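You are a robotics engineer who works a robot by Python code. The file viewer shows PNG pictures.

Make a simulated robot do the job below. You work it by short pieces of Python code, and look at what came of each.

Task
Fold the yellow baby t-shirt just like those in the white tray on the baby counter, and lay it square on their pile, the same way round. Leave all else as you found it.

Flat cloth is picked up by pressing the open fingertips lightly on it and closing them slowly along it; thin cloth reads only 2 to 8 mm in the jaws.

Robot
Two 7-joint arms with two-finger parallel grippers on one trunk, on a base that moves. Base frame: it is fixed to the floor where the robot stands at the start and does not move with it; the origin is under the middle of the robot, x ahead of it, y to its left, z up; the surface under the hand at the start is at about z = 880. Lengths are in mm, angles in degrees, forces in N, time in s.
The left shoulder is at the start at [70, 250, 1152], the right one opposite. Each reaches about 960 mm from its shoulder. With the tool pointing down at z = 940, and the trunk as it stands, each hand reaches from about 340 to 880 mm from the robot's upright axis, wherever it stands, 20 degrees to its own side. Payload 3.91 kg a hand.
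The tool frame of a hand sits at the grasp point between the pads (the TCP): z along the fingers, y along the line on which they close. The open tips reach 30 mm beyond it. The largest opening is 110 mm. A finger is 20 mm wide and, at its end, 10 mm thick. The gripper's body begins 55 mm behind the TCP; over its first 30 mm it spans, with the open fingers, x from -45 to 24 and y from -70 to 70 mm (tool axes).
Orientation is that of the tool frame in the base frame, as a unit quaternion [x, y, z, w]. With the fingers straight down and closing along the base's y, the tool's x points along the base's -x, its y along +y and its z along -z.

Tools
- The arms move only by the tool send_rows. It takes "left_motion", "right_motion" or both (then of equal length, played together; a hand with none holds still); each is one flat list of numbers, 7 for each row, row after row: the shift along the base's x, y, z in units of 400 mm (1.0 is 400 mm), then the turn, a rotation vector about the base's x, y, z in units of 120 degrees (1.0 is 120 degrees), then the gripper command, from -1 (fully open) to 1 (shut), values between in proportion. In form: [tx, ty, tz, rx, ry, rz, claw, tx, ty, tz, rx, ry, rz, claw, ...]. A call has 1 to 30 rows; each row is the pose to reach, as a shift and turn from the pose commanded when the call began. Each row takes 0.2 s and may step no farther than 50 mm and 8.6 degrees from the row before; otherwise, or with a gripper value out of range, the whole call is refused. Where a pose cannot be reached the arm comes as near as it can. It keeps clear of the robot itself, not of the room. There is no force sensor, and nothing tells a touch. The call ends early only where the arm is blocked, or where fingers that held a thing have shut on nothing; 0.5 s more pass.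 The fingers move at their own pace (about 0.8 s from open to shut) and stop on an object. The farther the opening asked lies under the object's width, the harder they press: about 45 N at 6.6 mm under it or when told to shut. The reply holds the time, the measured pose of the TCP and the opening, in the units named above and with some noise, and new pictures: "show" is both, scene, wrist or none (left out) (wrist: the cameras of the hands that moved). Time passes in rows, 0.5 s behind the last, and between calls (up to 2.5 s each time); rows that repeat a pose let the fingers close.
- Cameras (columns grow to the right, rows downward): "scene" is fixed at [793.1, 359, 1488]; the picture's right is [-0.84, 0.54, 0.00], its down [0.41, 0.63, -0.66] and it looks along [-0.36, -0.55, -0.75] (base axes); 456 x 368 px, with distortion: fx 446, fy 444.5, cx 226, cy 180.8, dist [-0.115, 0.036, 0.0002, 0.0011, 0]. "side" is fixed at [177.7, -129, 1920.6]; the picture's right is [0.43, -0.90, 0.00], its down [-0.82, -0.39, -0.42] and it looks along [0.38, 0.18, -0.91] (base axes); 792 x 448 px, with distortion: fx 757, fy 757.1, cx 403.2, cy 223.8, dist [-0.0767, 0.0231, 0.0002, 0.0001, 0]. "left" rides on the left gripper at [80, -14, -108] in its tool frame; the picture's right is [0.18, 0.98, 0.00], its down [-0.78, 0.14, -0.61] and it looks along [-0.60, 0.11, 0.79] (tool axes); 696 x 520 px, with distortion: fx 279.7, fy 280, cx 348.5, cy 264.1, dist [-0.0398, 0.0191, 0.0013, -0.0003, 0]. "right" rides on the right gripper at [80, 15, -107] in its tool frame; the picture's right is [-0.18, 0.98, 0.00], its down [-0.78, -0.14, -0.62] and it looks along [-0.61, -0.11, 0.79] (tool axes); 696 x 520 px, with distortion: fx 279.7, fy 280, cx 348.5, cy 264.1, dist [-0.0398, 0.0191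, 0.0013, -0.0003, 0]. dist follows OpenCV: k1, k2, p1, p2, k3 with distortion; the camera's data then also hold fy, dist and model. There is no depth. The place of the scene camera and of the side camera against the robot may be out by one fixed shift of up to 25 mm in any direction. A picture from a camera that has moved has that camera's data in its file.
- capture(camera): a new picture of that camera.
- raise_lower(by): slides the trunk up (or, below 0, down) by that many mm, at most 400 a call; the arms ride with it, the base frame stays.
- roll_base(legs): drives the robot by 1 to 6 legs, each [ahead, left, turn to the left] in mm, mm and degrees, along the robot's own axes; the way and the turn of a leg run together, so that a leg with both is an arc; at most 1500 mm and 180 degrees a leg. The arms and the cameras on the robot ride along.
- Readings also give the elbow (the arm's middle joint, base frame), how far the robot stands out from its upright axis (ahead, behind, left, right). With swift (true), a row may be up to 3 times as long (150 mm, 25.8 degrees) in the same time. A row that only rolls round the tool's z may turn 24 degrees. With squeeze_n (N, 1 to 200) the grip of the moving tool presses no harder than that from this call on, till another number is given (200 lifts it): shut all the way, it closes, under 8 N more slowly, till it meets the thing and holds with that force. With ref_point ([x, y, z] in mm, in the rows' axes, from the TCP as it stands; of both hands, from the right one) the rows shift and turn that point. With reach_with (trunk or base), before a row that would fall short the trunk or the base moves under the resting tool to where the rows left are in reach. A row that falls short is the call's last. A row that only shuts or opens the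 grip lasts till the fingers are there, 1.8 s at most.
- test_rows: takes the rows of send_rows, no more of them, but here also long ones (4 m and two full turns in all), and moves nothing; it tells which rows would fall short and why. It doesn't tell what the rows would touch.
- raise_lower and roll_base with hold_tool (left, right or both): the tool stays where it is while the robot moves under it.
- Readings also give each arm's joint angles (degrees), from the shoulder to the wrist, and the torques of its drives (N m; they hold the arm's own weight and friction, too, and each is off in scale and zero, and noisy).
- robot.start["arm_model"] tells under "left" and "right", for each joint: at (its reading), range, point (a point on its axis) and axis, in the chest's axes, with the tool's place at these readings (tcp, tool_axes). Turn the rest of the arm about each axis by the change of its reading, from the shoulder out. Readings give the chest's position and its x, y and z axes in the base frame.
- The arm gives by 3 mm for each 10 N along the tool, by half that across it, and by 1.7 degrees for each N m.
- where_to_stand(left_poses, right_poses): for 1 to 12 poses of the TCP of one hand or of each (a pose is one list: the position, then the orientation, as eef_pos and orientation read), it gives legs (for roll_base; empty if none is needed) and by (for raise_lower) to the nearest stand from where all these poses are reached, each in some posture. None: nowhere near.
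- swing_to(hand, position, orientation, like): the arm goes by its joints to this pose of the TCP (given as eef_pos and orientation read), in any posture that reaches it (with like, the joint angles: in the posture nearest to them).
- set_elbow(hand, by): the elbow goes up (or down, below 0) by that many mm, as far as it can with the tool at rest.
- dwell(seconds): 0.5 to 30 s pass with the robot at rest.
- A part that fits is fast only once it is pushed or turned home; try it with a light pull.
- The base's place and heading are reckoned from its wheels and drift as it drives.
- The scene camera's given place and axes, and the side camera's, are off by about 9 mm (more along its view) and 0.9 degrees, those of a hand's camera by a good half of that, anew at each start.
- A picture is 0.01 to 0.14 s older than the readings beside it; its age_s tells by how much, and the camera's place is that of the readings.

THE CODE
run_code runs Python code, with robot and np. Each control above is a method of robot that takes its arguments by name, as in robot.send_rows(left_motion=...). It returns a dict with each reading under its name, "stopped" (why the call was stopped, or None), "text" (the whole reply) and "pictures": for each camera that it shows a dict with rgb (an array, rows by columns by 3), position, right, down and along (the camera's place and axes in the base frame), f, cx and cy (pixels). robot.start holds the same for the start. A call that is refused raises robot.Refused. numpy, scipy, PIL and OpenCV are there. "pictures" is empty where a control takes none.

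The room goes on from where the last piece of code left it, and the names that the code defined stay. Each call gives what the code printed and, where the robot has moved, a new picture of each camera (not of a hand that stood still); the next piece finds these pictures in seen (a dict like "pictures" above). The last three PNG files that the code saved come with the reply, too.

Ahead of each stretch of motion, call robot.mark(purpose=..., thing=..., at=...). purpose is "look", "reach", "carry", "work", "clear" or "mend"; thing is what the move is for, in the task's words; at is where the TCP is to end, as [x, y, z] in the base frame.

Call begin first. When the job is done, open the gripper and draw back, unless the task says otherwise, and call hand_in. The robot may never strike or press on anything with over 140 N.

Request:
begin()

```text
The code runs in /workdir/runs/start0.
clock: 0.0
left_eef_pos: [607.7, 231.8, 1070.5]
left_orientation: [-0.003, 1.0, -0.001, -0.002]
left_finger_gap: 109.9
left_joint angles: [102.1, 43.8, -90.4, 96.0, 99.7, -96.9, 53.1]
left_joint torques: [24.7, -2.15, 9.85, -1.46, 0.3, 0.21, 0.09]
left_elbow: [366.0, 512.1, 1215.1]
right_eef_pos: [465.4, -186.6, 1048.4]
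right_orientation: [0.002, 1.0, 0.0, -0.003]
right_finger_gap: 109.9
right_joint angles: [97.9, 48.4, -84.3, 122.5, -79.1, 97.0, -104.8]
right_joint torques: [19.98, -2.58, 9.02, -2.92, 0.05, 0.12, 0.12]
right_elbow: [346.9, -536.0, 1192.2]
trunk travel left (down, up): [-587.0, 353.0]
robot x, y, heading: [1.6, -1.9, -0.2]
stands out: [660.0, 290.0, 590.0, 610.0]
chest position: [4.4, -0.1, 1151.3]
chest axes: [[1.0, 0.0, -0.0039], [0.0, 1.0, 0.0], [0.0039, 0.0, 1.0]]
at 0 s; pictures: scene, right, left, side
```

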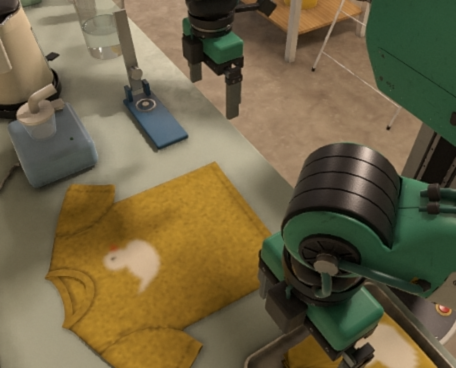

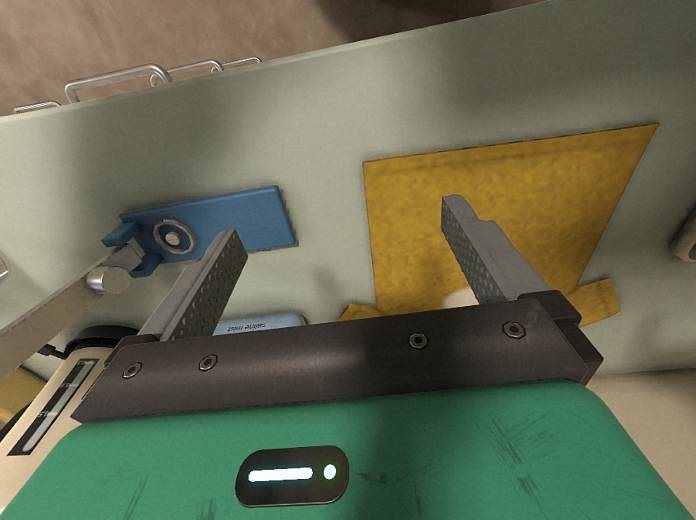

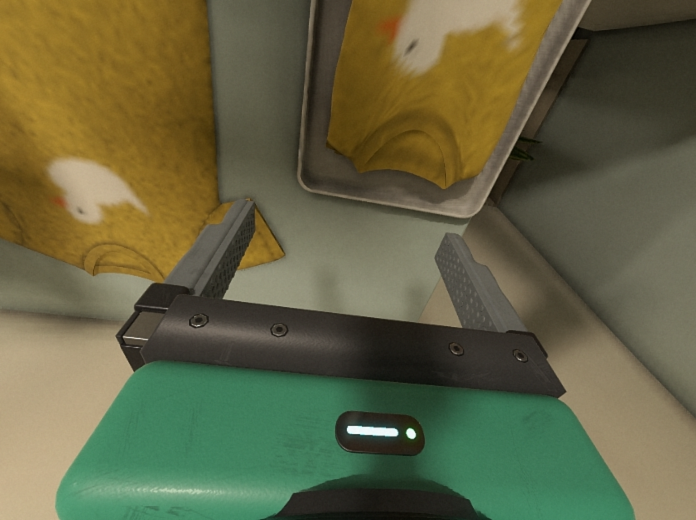

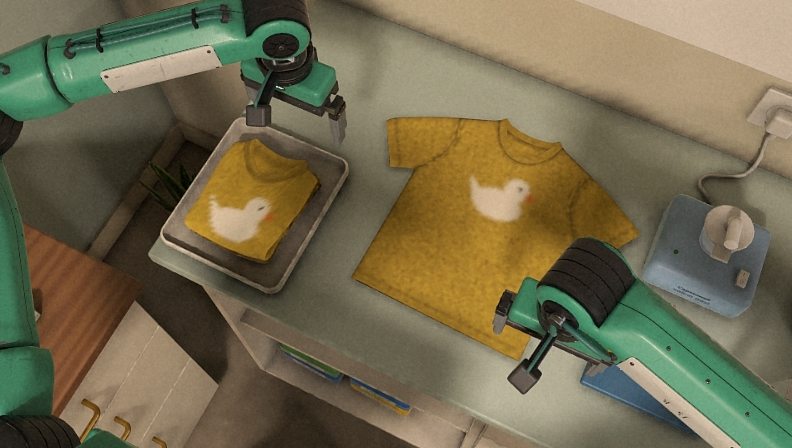

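```python
import cv2, json
from PIL import Image
S=robot.start
print(S.keys())
for k,p in S['pictures'].items():
    print(k,{a:(b if a!='rgb' else b.shape) for a,b in p.items()})
print(S['arm_model'])
def save(name,rgb,box=None,s=3):
    im=Image.fromarray(rgb)
    if box: im=im.crop(box)
    im=im.resize((int(im.width*s),int(im.height*s)),Image.LANCZOS)
    im.save(name)
P=S['pictures']
save('a.png',P['side']['rgb'],(140,100,380,310),5)
save('b.png',P['left']['rgb'],(280,0,620,240),3.5)
save('c.png',P['side']['rgb'],(330,90,680,380),3.5)
```

```text
dict_keys(['stopped', 'text', 'clock', 'left_eef_pos', 'left_orientation', 'left_finger_gap', 'left_joint angles', 'left_joint torques', 'left_elbow', 'right_eef_pos', 'right_orientation', 'right_finger_gap', 'right_joint angles', 'right_joint torques', 'right_elbow', 'trunk travel left (down, up)', 'robot x, y, heading', 'stands out', 'chest position', 'chest axes', 'pictures', 'arm_model'])
scene {'position': array([ 793.1,  359. , 1488. ]), 'right': array([-0.8415,  0.5403,  0.    ]), 'down': array([ 0.4069,  0.6337, -0.6578]), 'along': array([-0.3554, -0.5536, -0.7532]), 'f': 446.0, 'cx': 226.0, 'cy': 180.8, 'fy': 444.5, 'dist': array([-0.115 ,  0.036 ,  0.0002,  0.0011,  0.    ]), 'model': 'radial', 'age_s': 0.075, 'rgb': (368, 456, 3)}
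right {'position': array([ 385.5, -170.7, 1156.6]), 'right': array([1.827e-01, 9.832e-01, 8.000e-04]), 'down': array([ 0.7786, -0.1451,  0.6106]), 'along': array([ 0.6004, -0.1109, -0.7919]), 'f': 279.7, 'cx': 348.5, 'cy': 264.1, 'fy': 280.0, 'dist': array([-0.0398,  0.0191,  0.0013, -0.0003,  0.    ]), 'model': 'radial', 'age_s': 0.031, 'rgb': (520, 696, 3)}
left {'position': array([ 528.5,  218.1, 1178. ]), 'right': array([-1.827e-01,  9.831e-01, -2.000e-04]), 'down': array([0.7773, 0.1446, 0.6123]), 'along': array([ 0.602 ,  0.1116, -0.7907]), 'f': 279.7, 'cx': 348.5, 'cy': 264.1, 'fy': 280.0, 'dist': array([-0.0398,  0.0191,  0.0013, -0.0003,  0.    ]), 'model': 'radial', 'age_s': 0.044, 'rgb': (520, 696, 3)}
side {'position': array([ 177.7, -129. , 1920.6]), 'right': array([ 0.4325, -0.9017,  0.    ]), 'down': array([-0.8196, -0.3931, -0.4169]), 'along': array([ 0.3759,  0.1803, -0.909 ]), 'f': 757.0, 'cx': 403.2, 'cy': 223.8, 'fy': 757.1, 'dist': array([-0.0767,  0.0231,  0.0002,  0.0001,  0.    ]), 'model': 'radial', 'age_s': 0.069, 'rgb': (448, 792, 3)}
{'left': {'at': [102.11, 43.78, -90.39, 96.01, 99.68, -96.9, 53.13], 'range': [[-66.0, 170.0], [-23.0, 147.0], [-147.0, 147.0], [2.0, 144.0], [-164.0, 164.0], [-115.0, 115.0], [-172.0, 172.0]], 'point': [[65.5, 174.4, 0.6], [65.5, 250.0, 0.6], [150.1, 333.0, 19.1], [361.1, 512.3, 65.1], [447.6, 431.0, 83.2], [598.5, 232.1, 114.4], [598.7, 232.0, 59.4]], 'axis': [[0.0, -1.0, 0.0], [-0.2136, 0.0, 0.9769], [-0.7053, -0.6919, -0.1542], [0.209, 0.0049, -0.9779], [-0.5998, 0.7904, -0.1242], [-0.7965, -0.6047, -0.0013], [-0.0036, 0.0025, 1.0]], 'slides': [False, False, False, False, False, False, False], 'tcp': [599.2, 231.6, -75.6], 'tool_axes': [[-1.0, -0.0058, -0.0035], [-0.0058, 1.0, -0.0026], [0.0036, -0.0025, -1.0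]]}, 'right': {'at': [97.92, 48.42, -84.26, 122.47, -79.1, 96.97, -104.83], 'range': [[-66.0, 170.0], [-23.0, 147.0], [-147.0, 147.0], [2.0, 144.0], [-164.0, 164.0], [-115.0, 115.0], [-172.0, 172.0]], 'point': [[65.5, -174.4, 0.6], [65.5, -250.0, 0.6], [144.3, -339.8, 11.9], [342.7, -536.0, 42.3], [392.0, -428.1, 60.5], [456.6, -186.8, 91.2], [456.7, -186.8, 36.2]], 'axis': [[0.0, -1.0, 0.0], [0.1416, 0.0, -0.9899], [0.657, -0.748, 0.094], [-0.2149, -0.0663, 0.9744], [0.257, 0.9587, 0.122], [-0.9659, 0.2591, -0.0014], [0.0016, 0.0003, -1.0]], 'slides': [False, False, False, False, False, False, False], 'tcp': [456.9, -186.8, -98.8], 'tool_axes': [[-1.0, 0.0033, -0.0016], [0.0033, 1.0, 0.0003], [0.0016, 0.0003, -1.0]]}}
at 0 s; pictures: a.png, b.png, c.png
```

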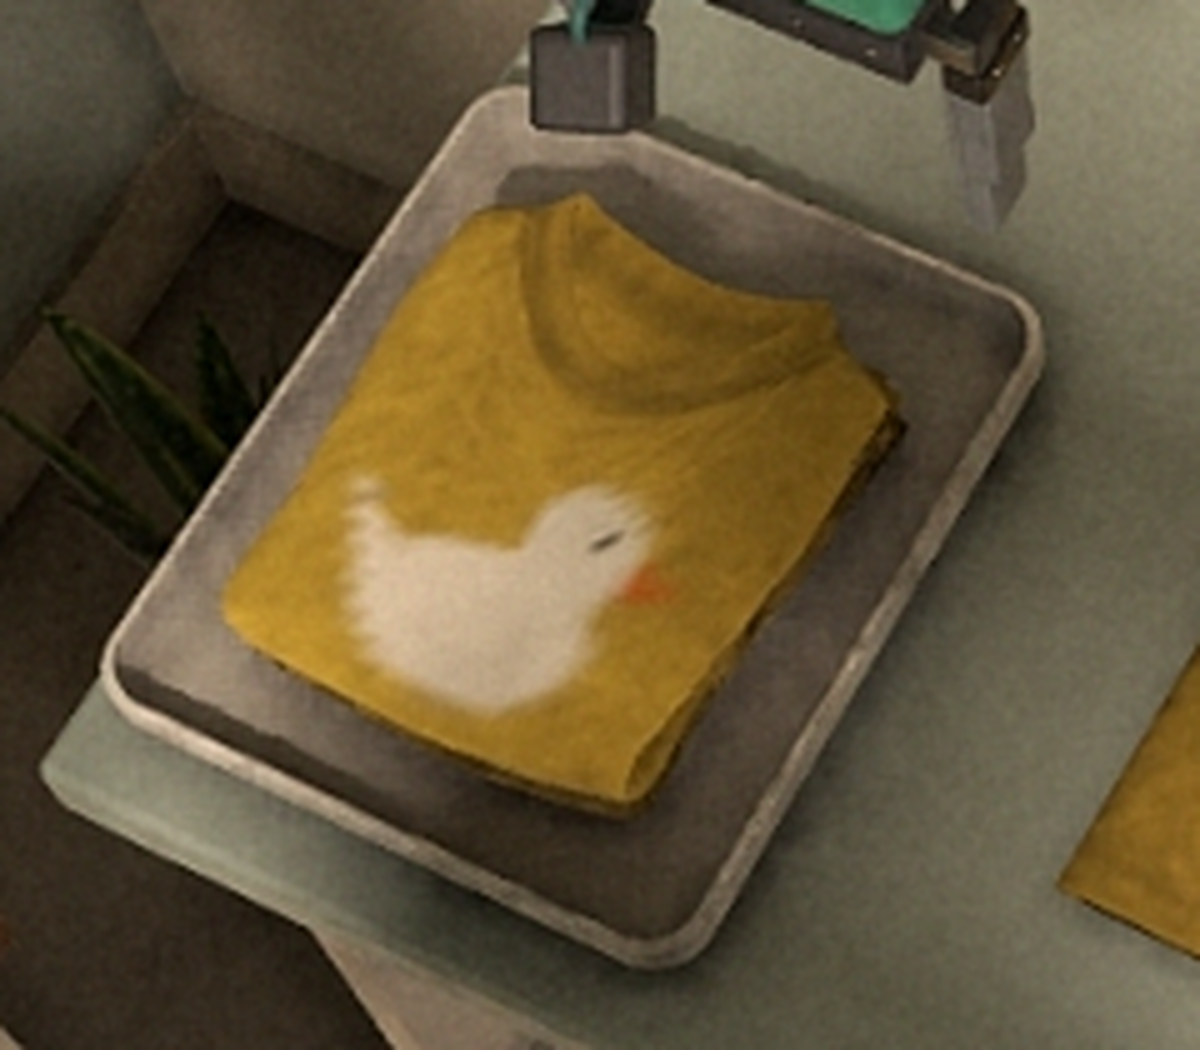

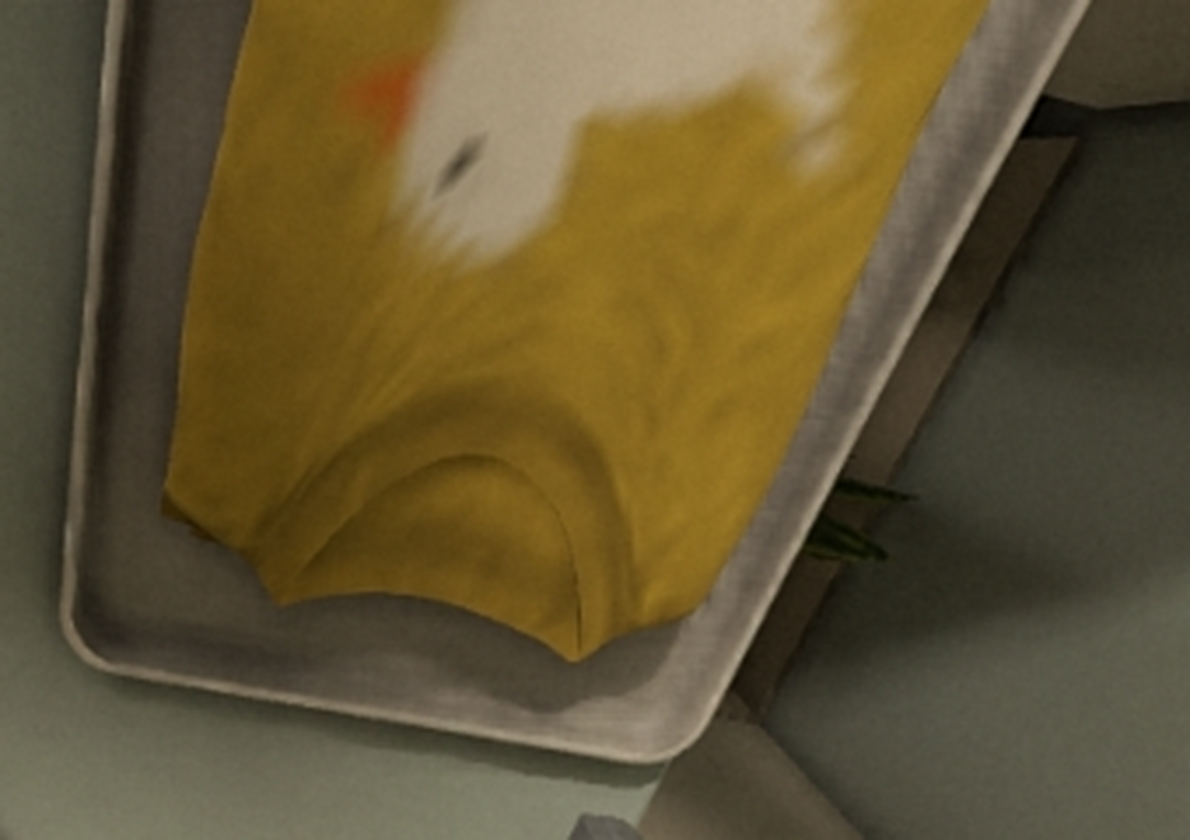

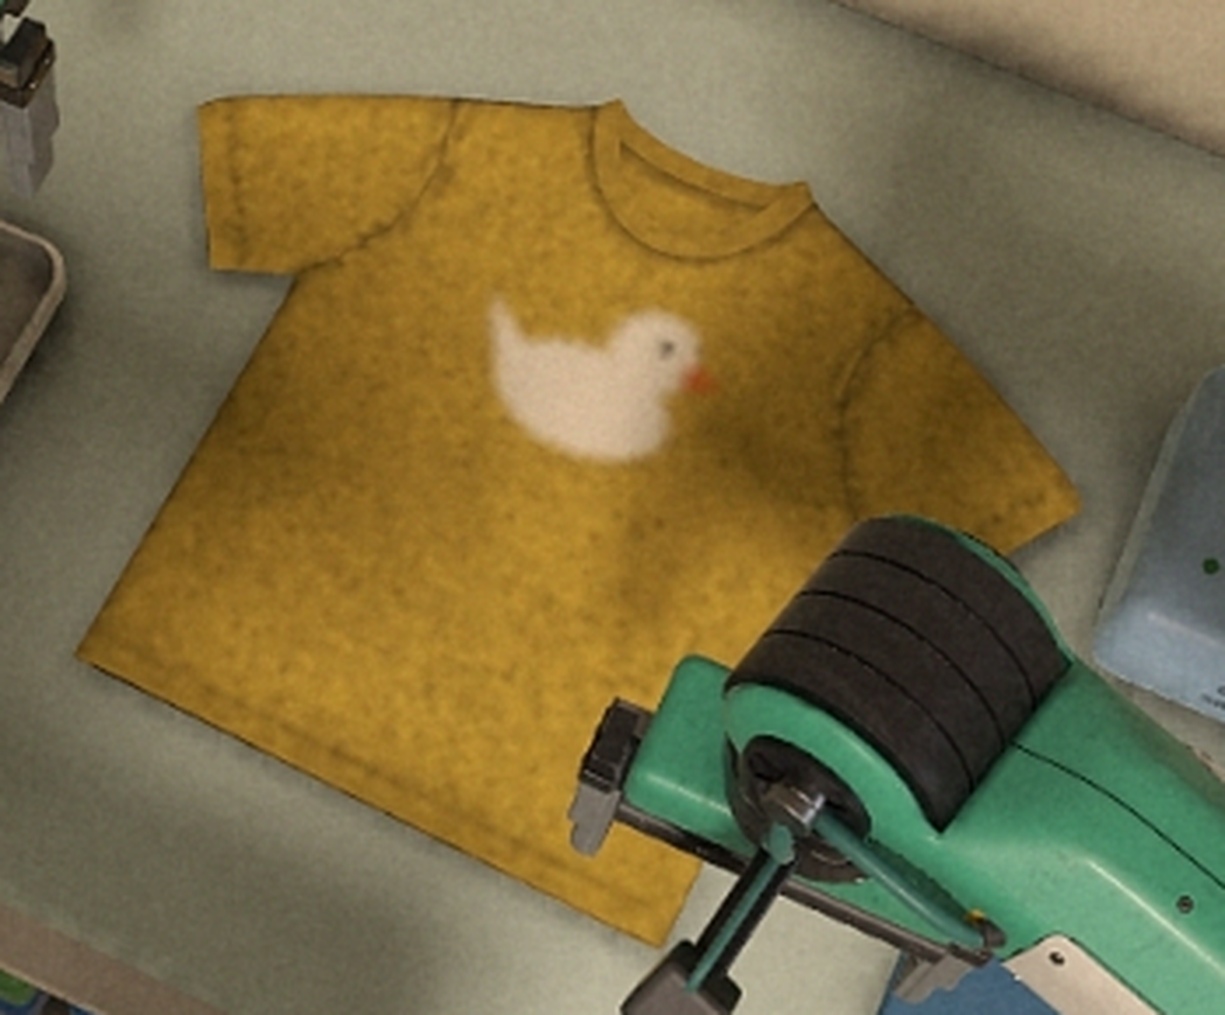

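```python
def Kof(p): return np.array([[p['f'],0,p['cx']],[0,p.get('fy',p['f']),p['cy']],[0,0,1]],float)
def Rof(p): return np.array([p['right'],p['down'],p['along']],float)
def proj(p,X):
    X=np.atleast_2d(np.array(X,float)); c=(X-p['position'])@Rof(p).T
    x=c[:,0]/c[:,2]; y=c[:,1]/c[:,2]; k1,k2,p1,p2,k3=p['dist']; r2=x*x+y*y
    d=1+k1*r2+k2*r2*r2+k3*r2**3
    xd=x*d+2*p1*x*y+p2*(r2+2*x*x); yd=y*d+p1*(r2+2*y*y)+2*p2*x*y
    uv=np.c_[p['f']*xd+p['cx'],p['fy']*yd+p['cy']]
    uv[(c[:,2]<=0)|(r2>4)]=-1000
    return uv
def ray(p,uv):
    n=cv2.undistortPointsIter(np.array(uv,float).reshape(-1,1,2),Kof(p),np.array(p['dist'],float),None,None,(3,100,1e-9)).reshape(-1,2)
    d=np.c_[n,np.ones(len(n))]@Rof(p)
    return d/np.linalg.norm(d,axis=1)[:,None]
def onz(p,uv,z=880):
    d=ray(p,uv); t=(z-p['position'][2])/d[:,2]
    return p['position']+d*t[:,None]
def tri(obs):
    A=np.zeros((3,3));b=np.zeros(3);L=[]
    for p,uv in obs:
        d=ray(p,[uv])[0];M=np.eye(3)-np.outer(d,d);A+=M;b+=M@p['position'];L.append((M,p['position']))
    X=np.linalg.solve(A,b)
    return X.round(1),[round(float(np.linalg.norm(M@(X-o))),1) for M,o in L]
def ortho(p,z=880,xr=(330,900),yr=(-400,480),s=1.5,grid=50,name=None):
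    xs=np.arange(xr[1],xr[0],-1/s); ys=np.arange(yr[1],yr[0],-1/s)
    Y,X=np.meshgrid(ys,xs)
    uv=proj(p,np.c_[X.ravel(),Y.ravel(),np.full(X.size,z)]).astype(np.float32)
    im=cv2.remap(p['rgb'],uv[:,0].reshape(X.shape),uv[:,1].reshape(X.shape),cv2.INTER_CUBIC)
    im=np.ascontiguousarray(im)
    if grid:
        ov=im.copy()
        for x in range(int(np.ceil(xr[0]/grid)*grid),xr[1],grid):
            r=int(round((xr[1]-x)*s)); cv2.line(ov,(0,r),(im.shape[1],r),(0,255,255),1)
        for y in range(int(np.ceil(yr[0]/grid)*grid),yr[1],grid):
            c=int(round((yr[1]-y)*s)); cv2.line(ov,(c,0),(c,im.shape[0]),(0,255,255),1)
        im=cv2.addWeighted(im,.75,ov,.25,0)
        for x in range(int(np.ceil(xr[0]/grid)*grid),xr[1],grid):
            r=int(round((xr[1]-x)*s)); cv2.putText(im,str(x),(2,r-2),0,.45,(255,255,255),1)
        for y in range(int(np.ceil(yr[0]/grid)*grid),yr[1],grid):
            c=int(round((yr[1]-y)*s)); cv2.putText(im,str(y),(c+2,12),0,.45,(255,255,255),1)
    if name: Image.fromarray(im).save(name)
    return im
ortho(P['side'],name='a.png'); ortho(P['scene'],name='b.png'); ortho(P['left'],name='c.png')
```

```text
at 0 s; pictures: a.png, b.png, c.png
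```

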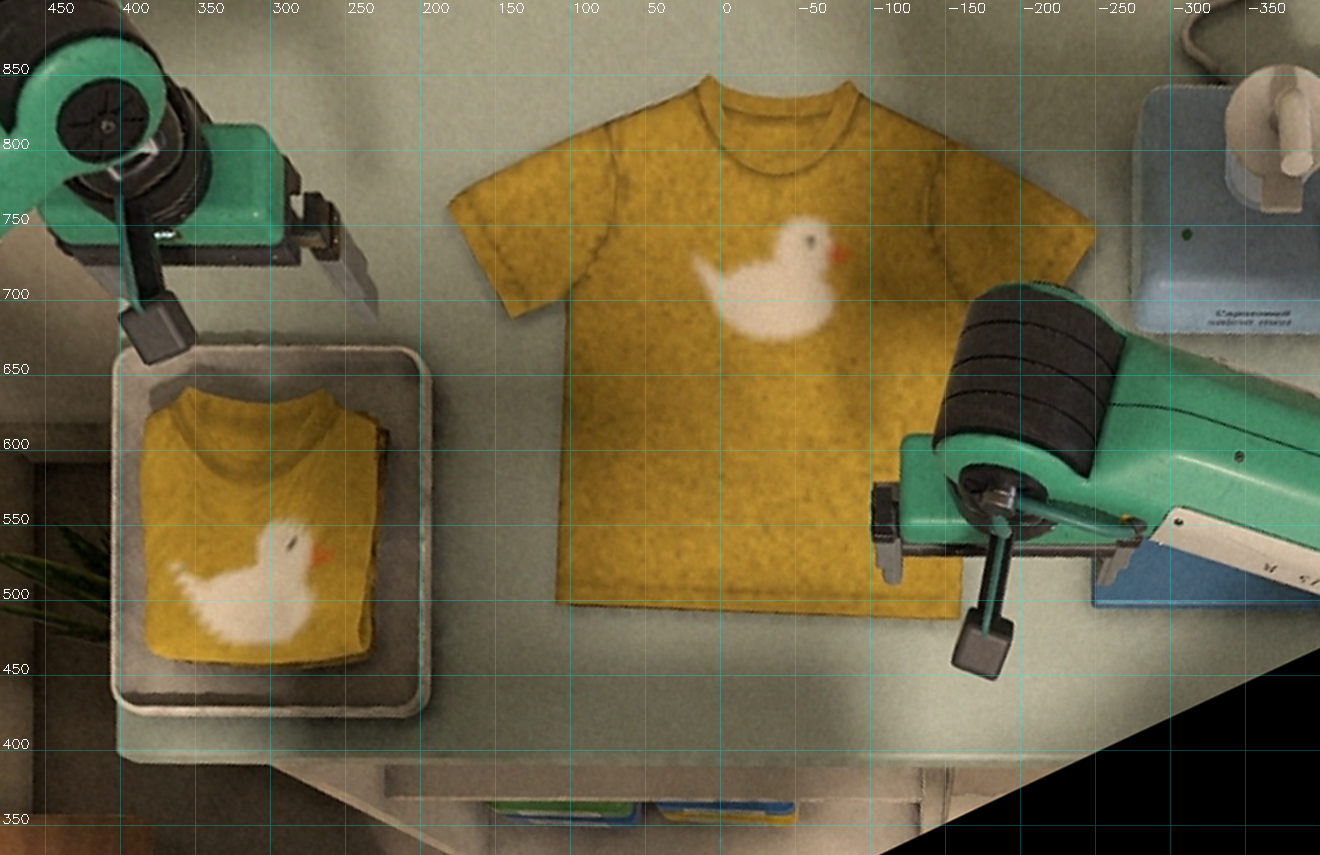

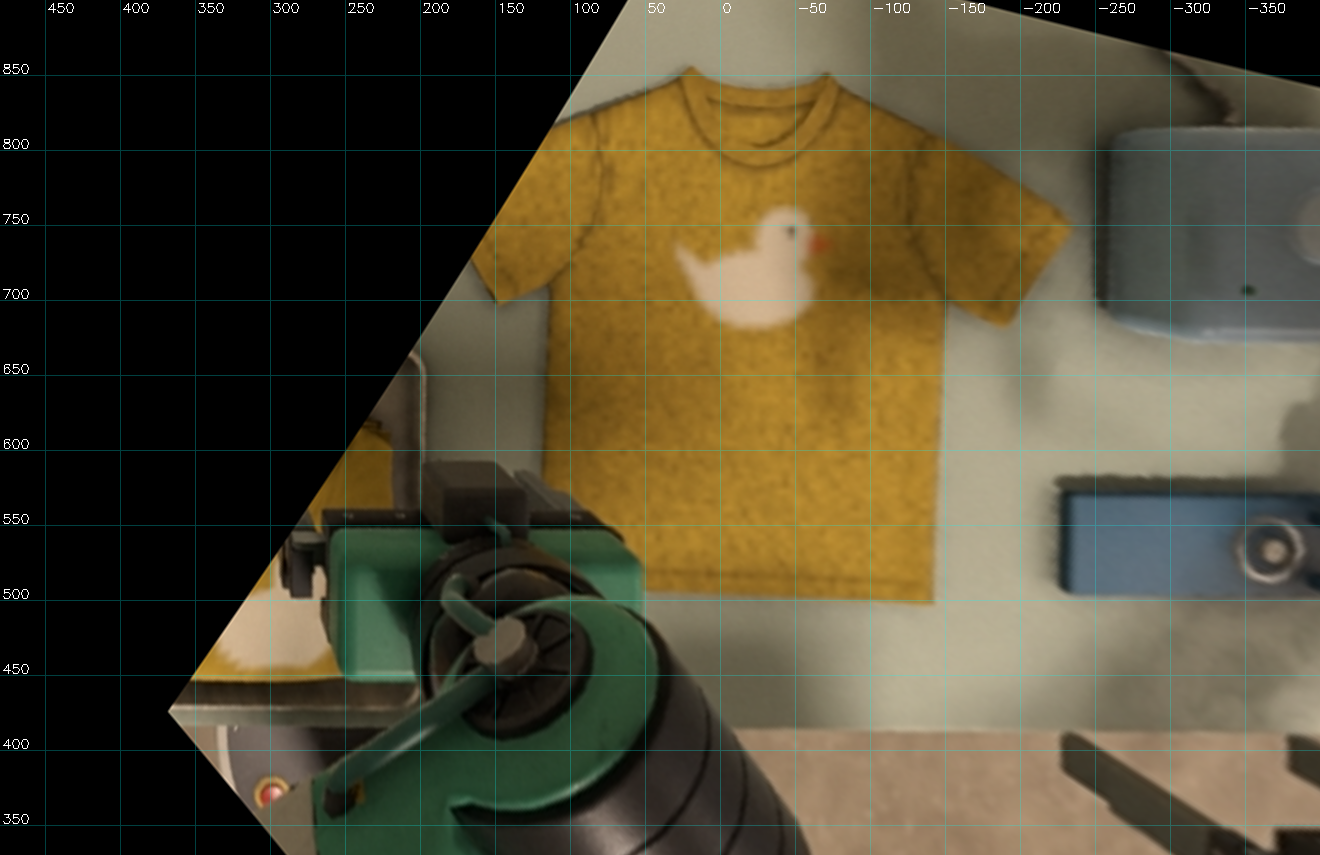

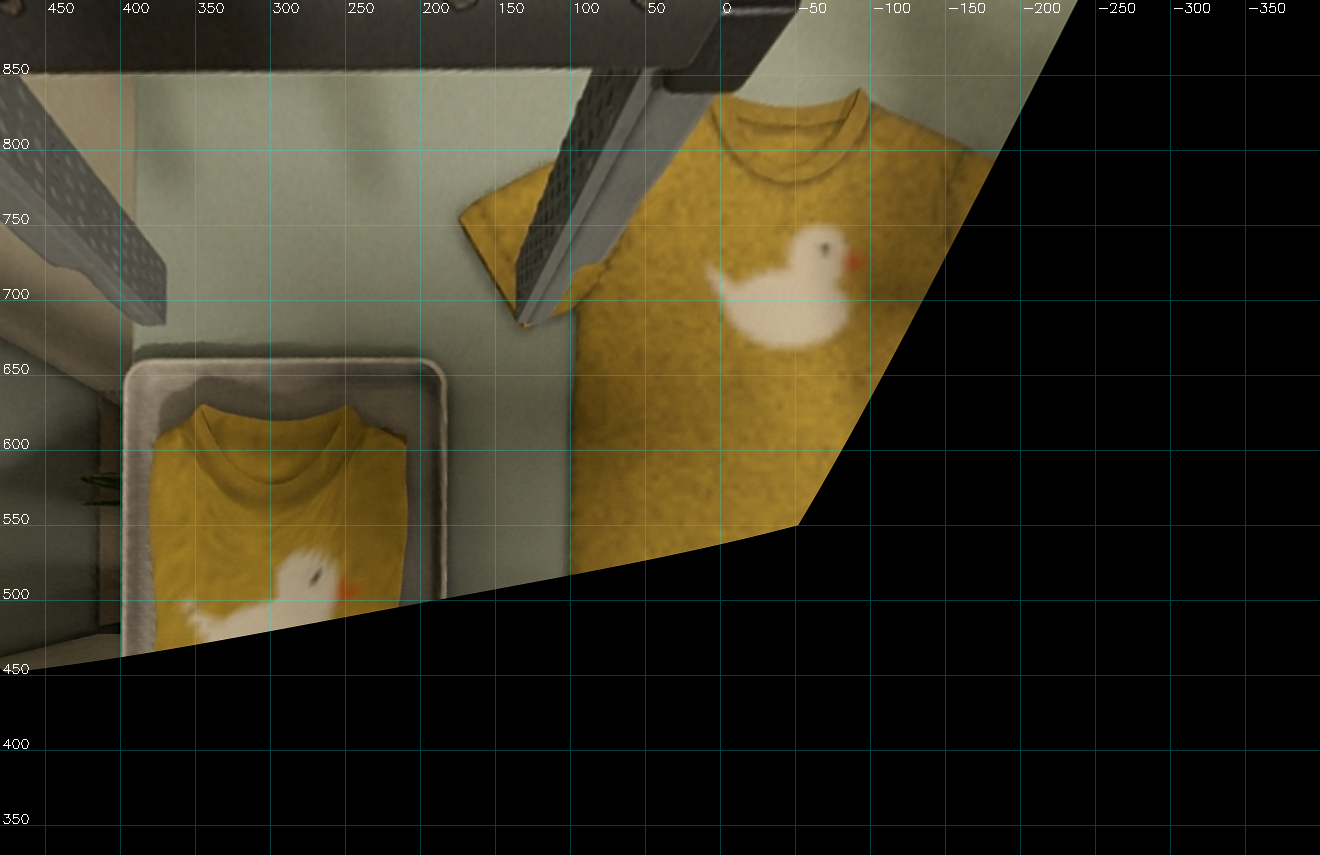

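```python
def cap(cam,n=1):
    ps=[robot.capture(camera=cam)['pictures'][cam] for _ in range(n)]
    p=dict(ps[-1]); p['rgb']=np.mean([q['rgb'].astype(float) for q in ps],0).round().astype(np.uint8)
    for k in ('position','right','down','along'): p[k]=np.mean([q[k] for q in ps],0)
    return p
P0={c:cap(c,6) for c in ('side','scene','left','right')}
def gam(rgb,g=0.7): return (255*(rgb/255.)**g).astype(np.uint8)
save('a.png',gam(P0['side']['rgb']),(175,130,335,275),8)
save('b.png',gam(P0['scene']['rgb']),None,3)
save('c.png',gam(P0['right']['rgb']),None,2)
```

```text
at 0 s; pictures: a.png, b.png, c.png
```

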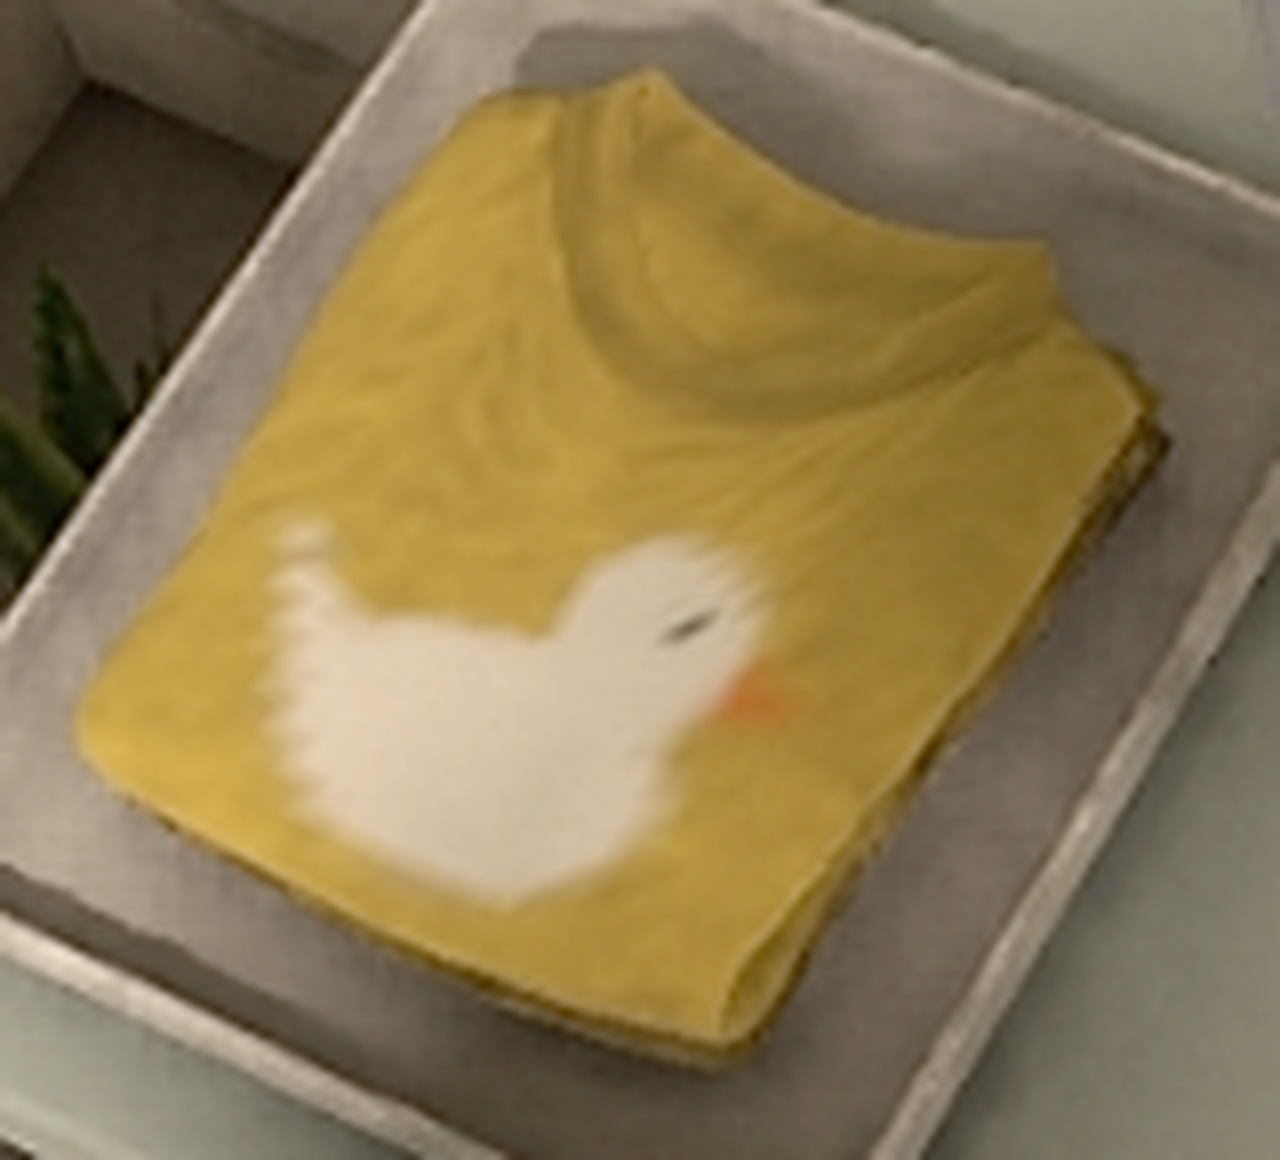

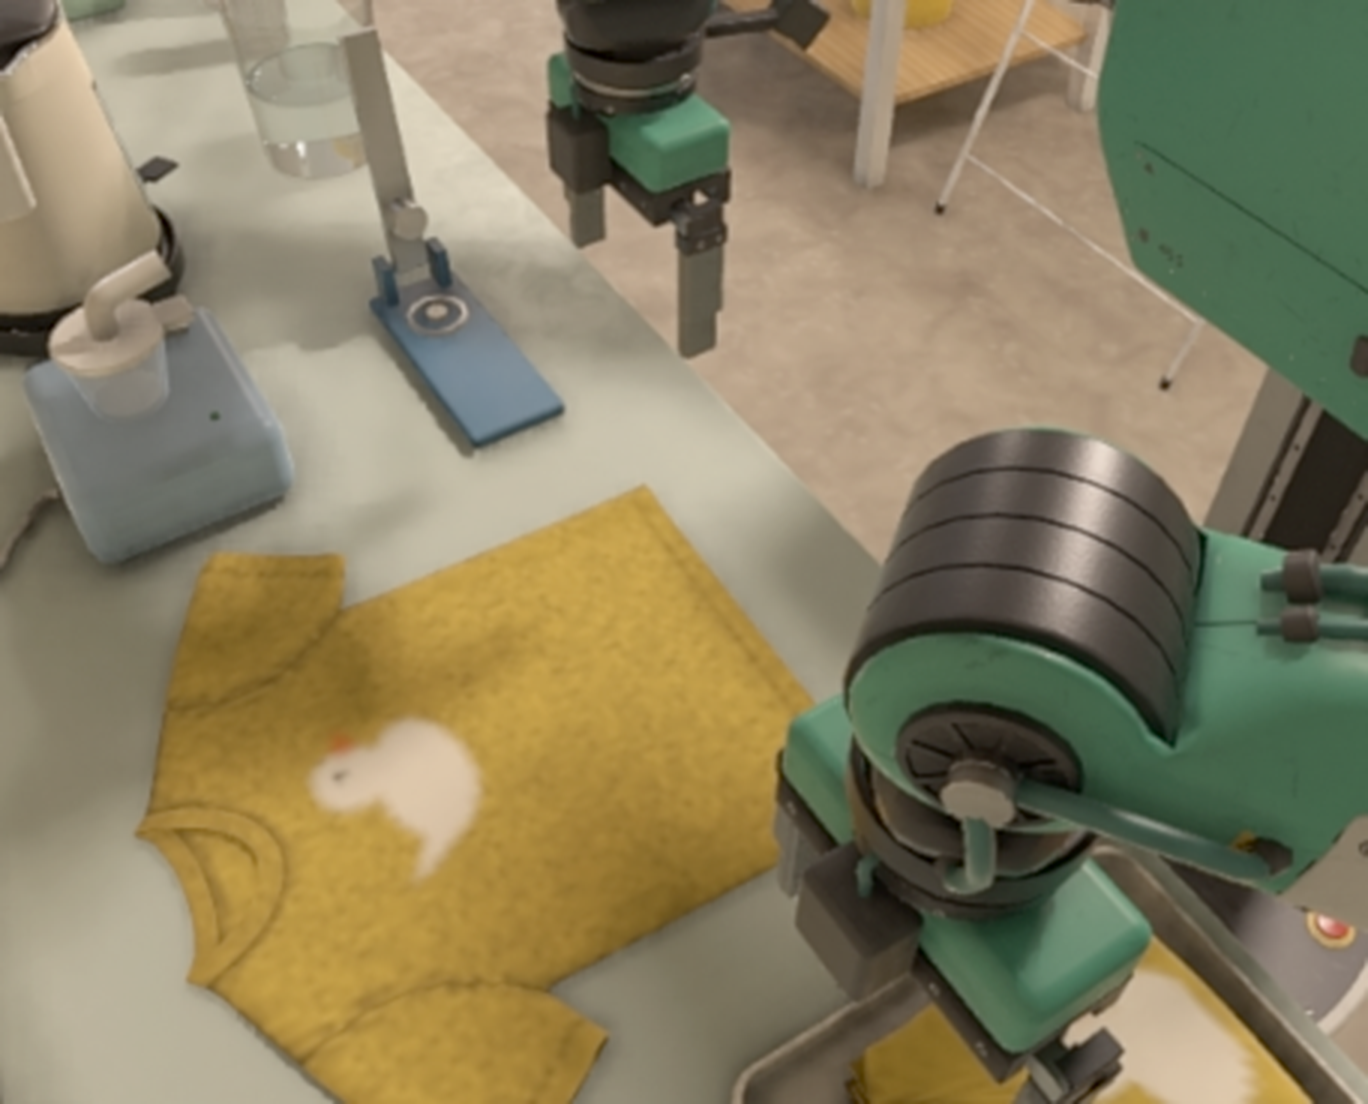

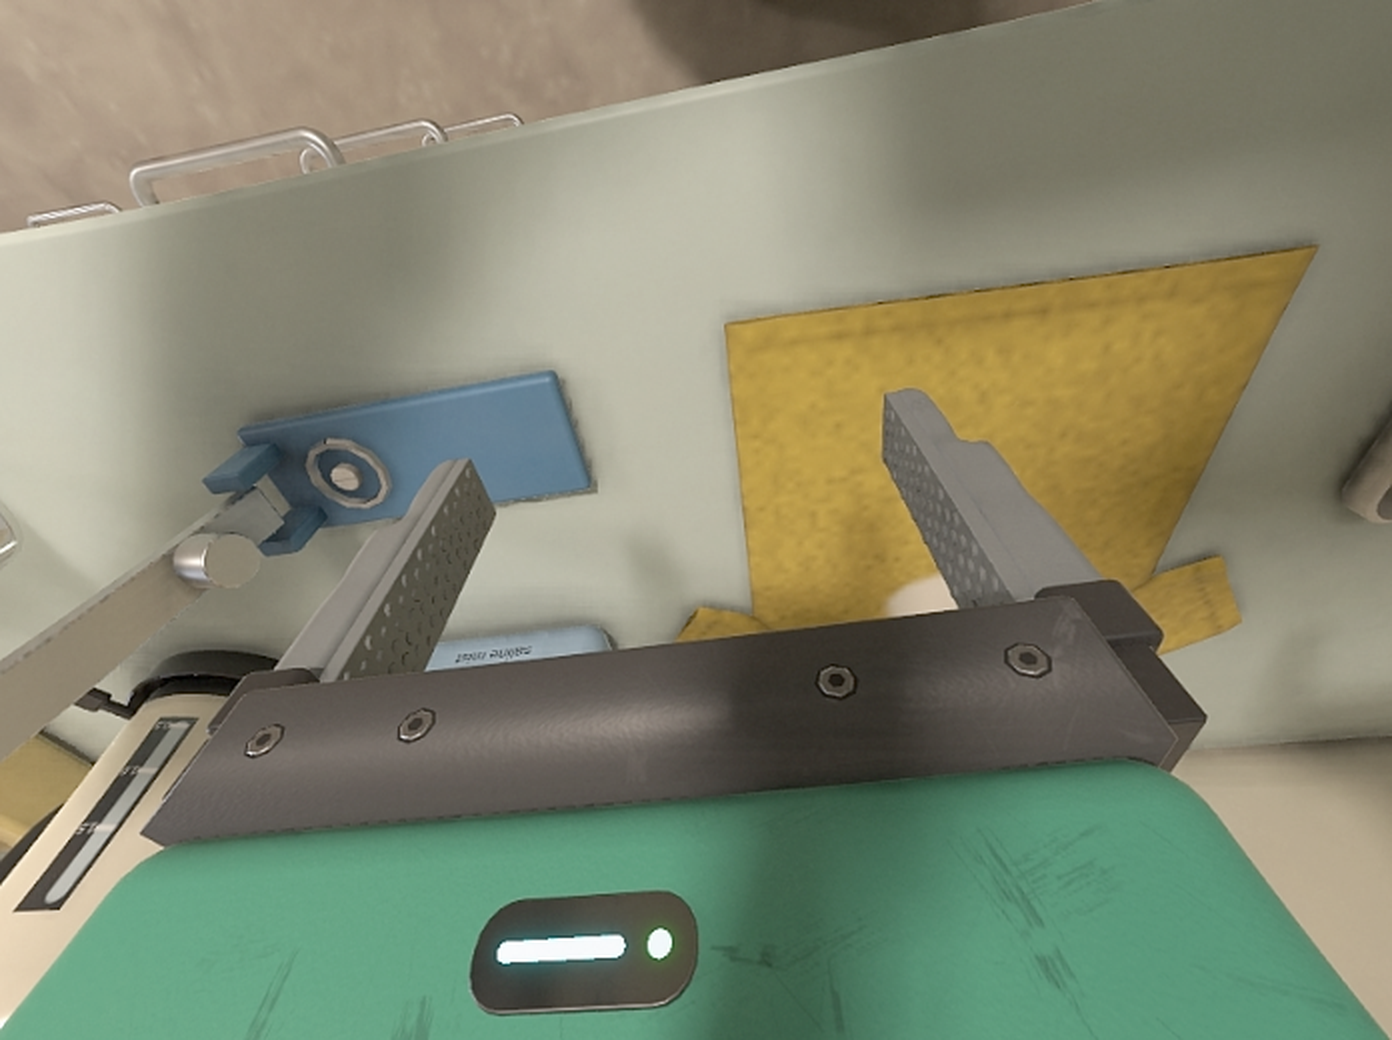

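```python
from scipy.spatial.transform import Rotation as Rot, Slerp
def toolpts(r,h,pts):
    return np.array(r[h+'_eef_pos'])+Rot.from_quat(r[h+'_orientation']).apply(pts)
tips=np.array([[10,55,30],[-10,55,30],[10,-55,30],[-10,-55,30],[10,65,30],[-10,65,30],[10,-65,30],[-10,-65,30]],float)
def marked(p,X,box,s,g=0.7):
    im=Image.fromarray(gam(p['rgb'],g)).crop(box); im=np.array(im.resize((int(im.width*s),int(im.height*s)),Image.LANCZOS))
    if X is not None:
        for i,(u,v) in enumerate(proj(p,X)):
            c=(int((u+.5-box[0])*s),int((v+.5-box[1])*s)); cv2.circle(im,c,2,(255,0,0),-1); cv2.putText(im,str(i),(c[0]+3,c[1]),0,.4,(255,0,0),1)
    return im
for h in ('left','right'): print(h,proj(P0[h],toolpts(S,h,tips)).round(1).tolist())
Image.fromarray(np.vstack([marked(P0['left'],toolpts(S,'left',tips),(200,170,500,290),4.5),marked(P0['right'],toolpts(S,'right',tips),(200,170,500,290),4.5)])).save('a.png')
Image.fromarray(marked(P0['left'],None,(30,130,310,300),5)).save('b.png')
Image.fromarray(np.hstack([marked(P0['side'],toolpts(S,'left',tips),(310,90,370,160),8),marked(P0['side'],toolpts(S,'right',tips),(480,280,540,350),8),marked(P0['scene'],toolpts(S,'right',tips),(185,60,255,130),8)])).save('c.png')
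```

```text
left [[445.2, 227.3], [432.7, 255.3], [246.8, 195.3], [248.2, 227.8], [461.6, 230.1], [448.1, 257.7], [227.4, 192.3], [230.3, 225.2]]
right [[445.1, 196.9], [444.1, 229.0], [248.6, 229.2], [261.3, 256.9], [464.3, 193.9], [461.9, 226.4], [232.3, 232.0], [246.1, 259.3]]
at 0 s; pictures: a.png, b.png, c.png
```

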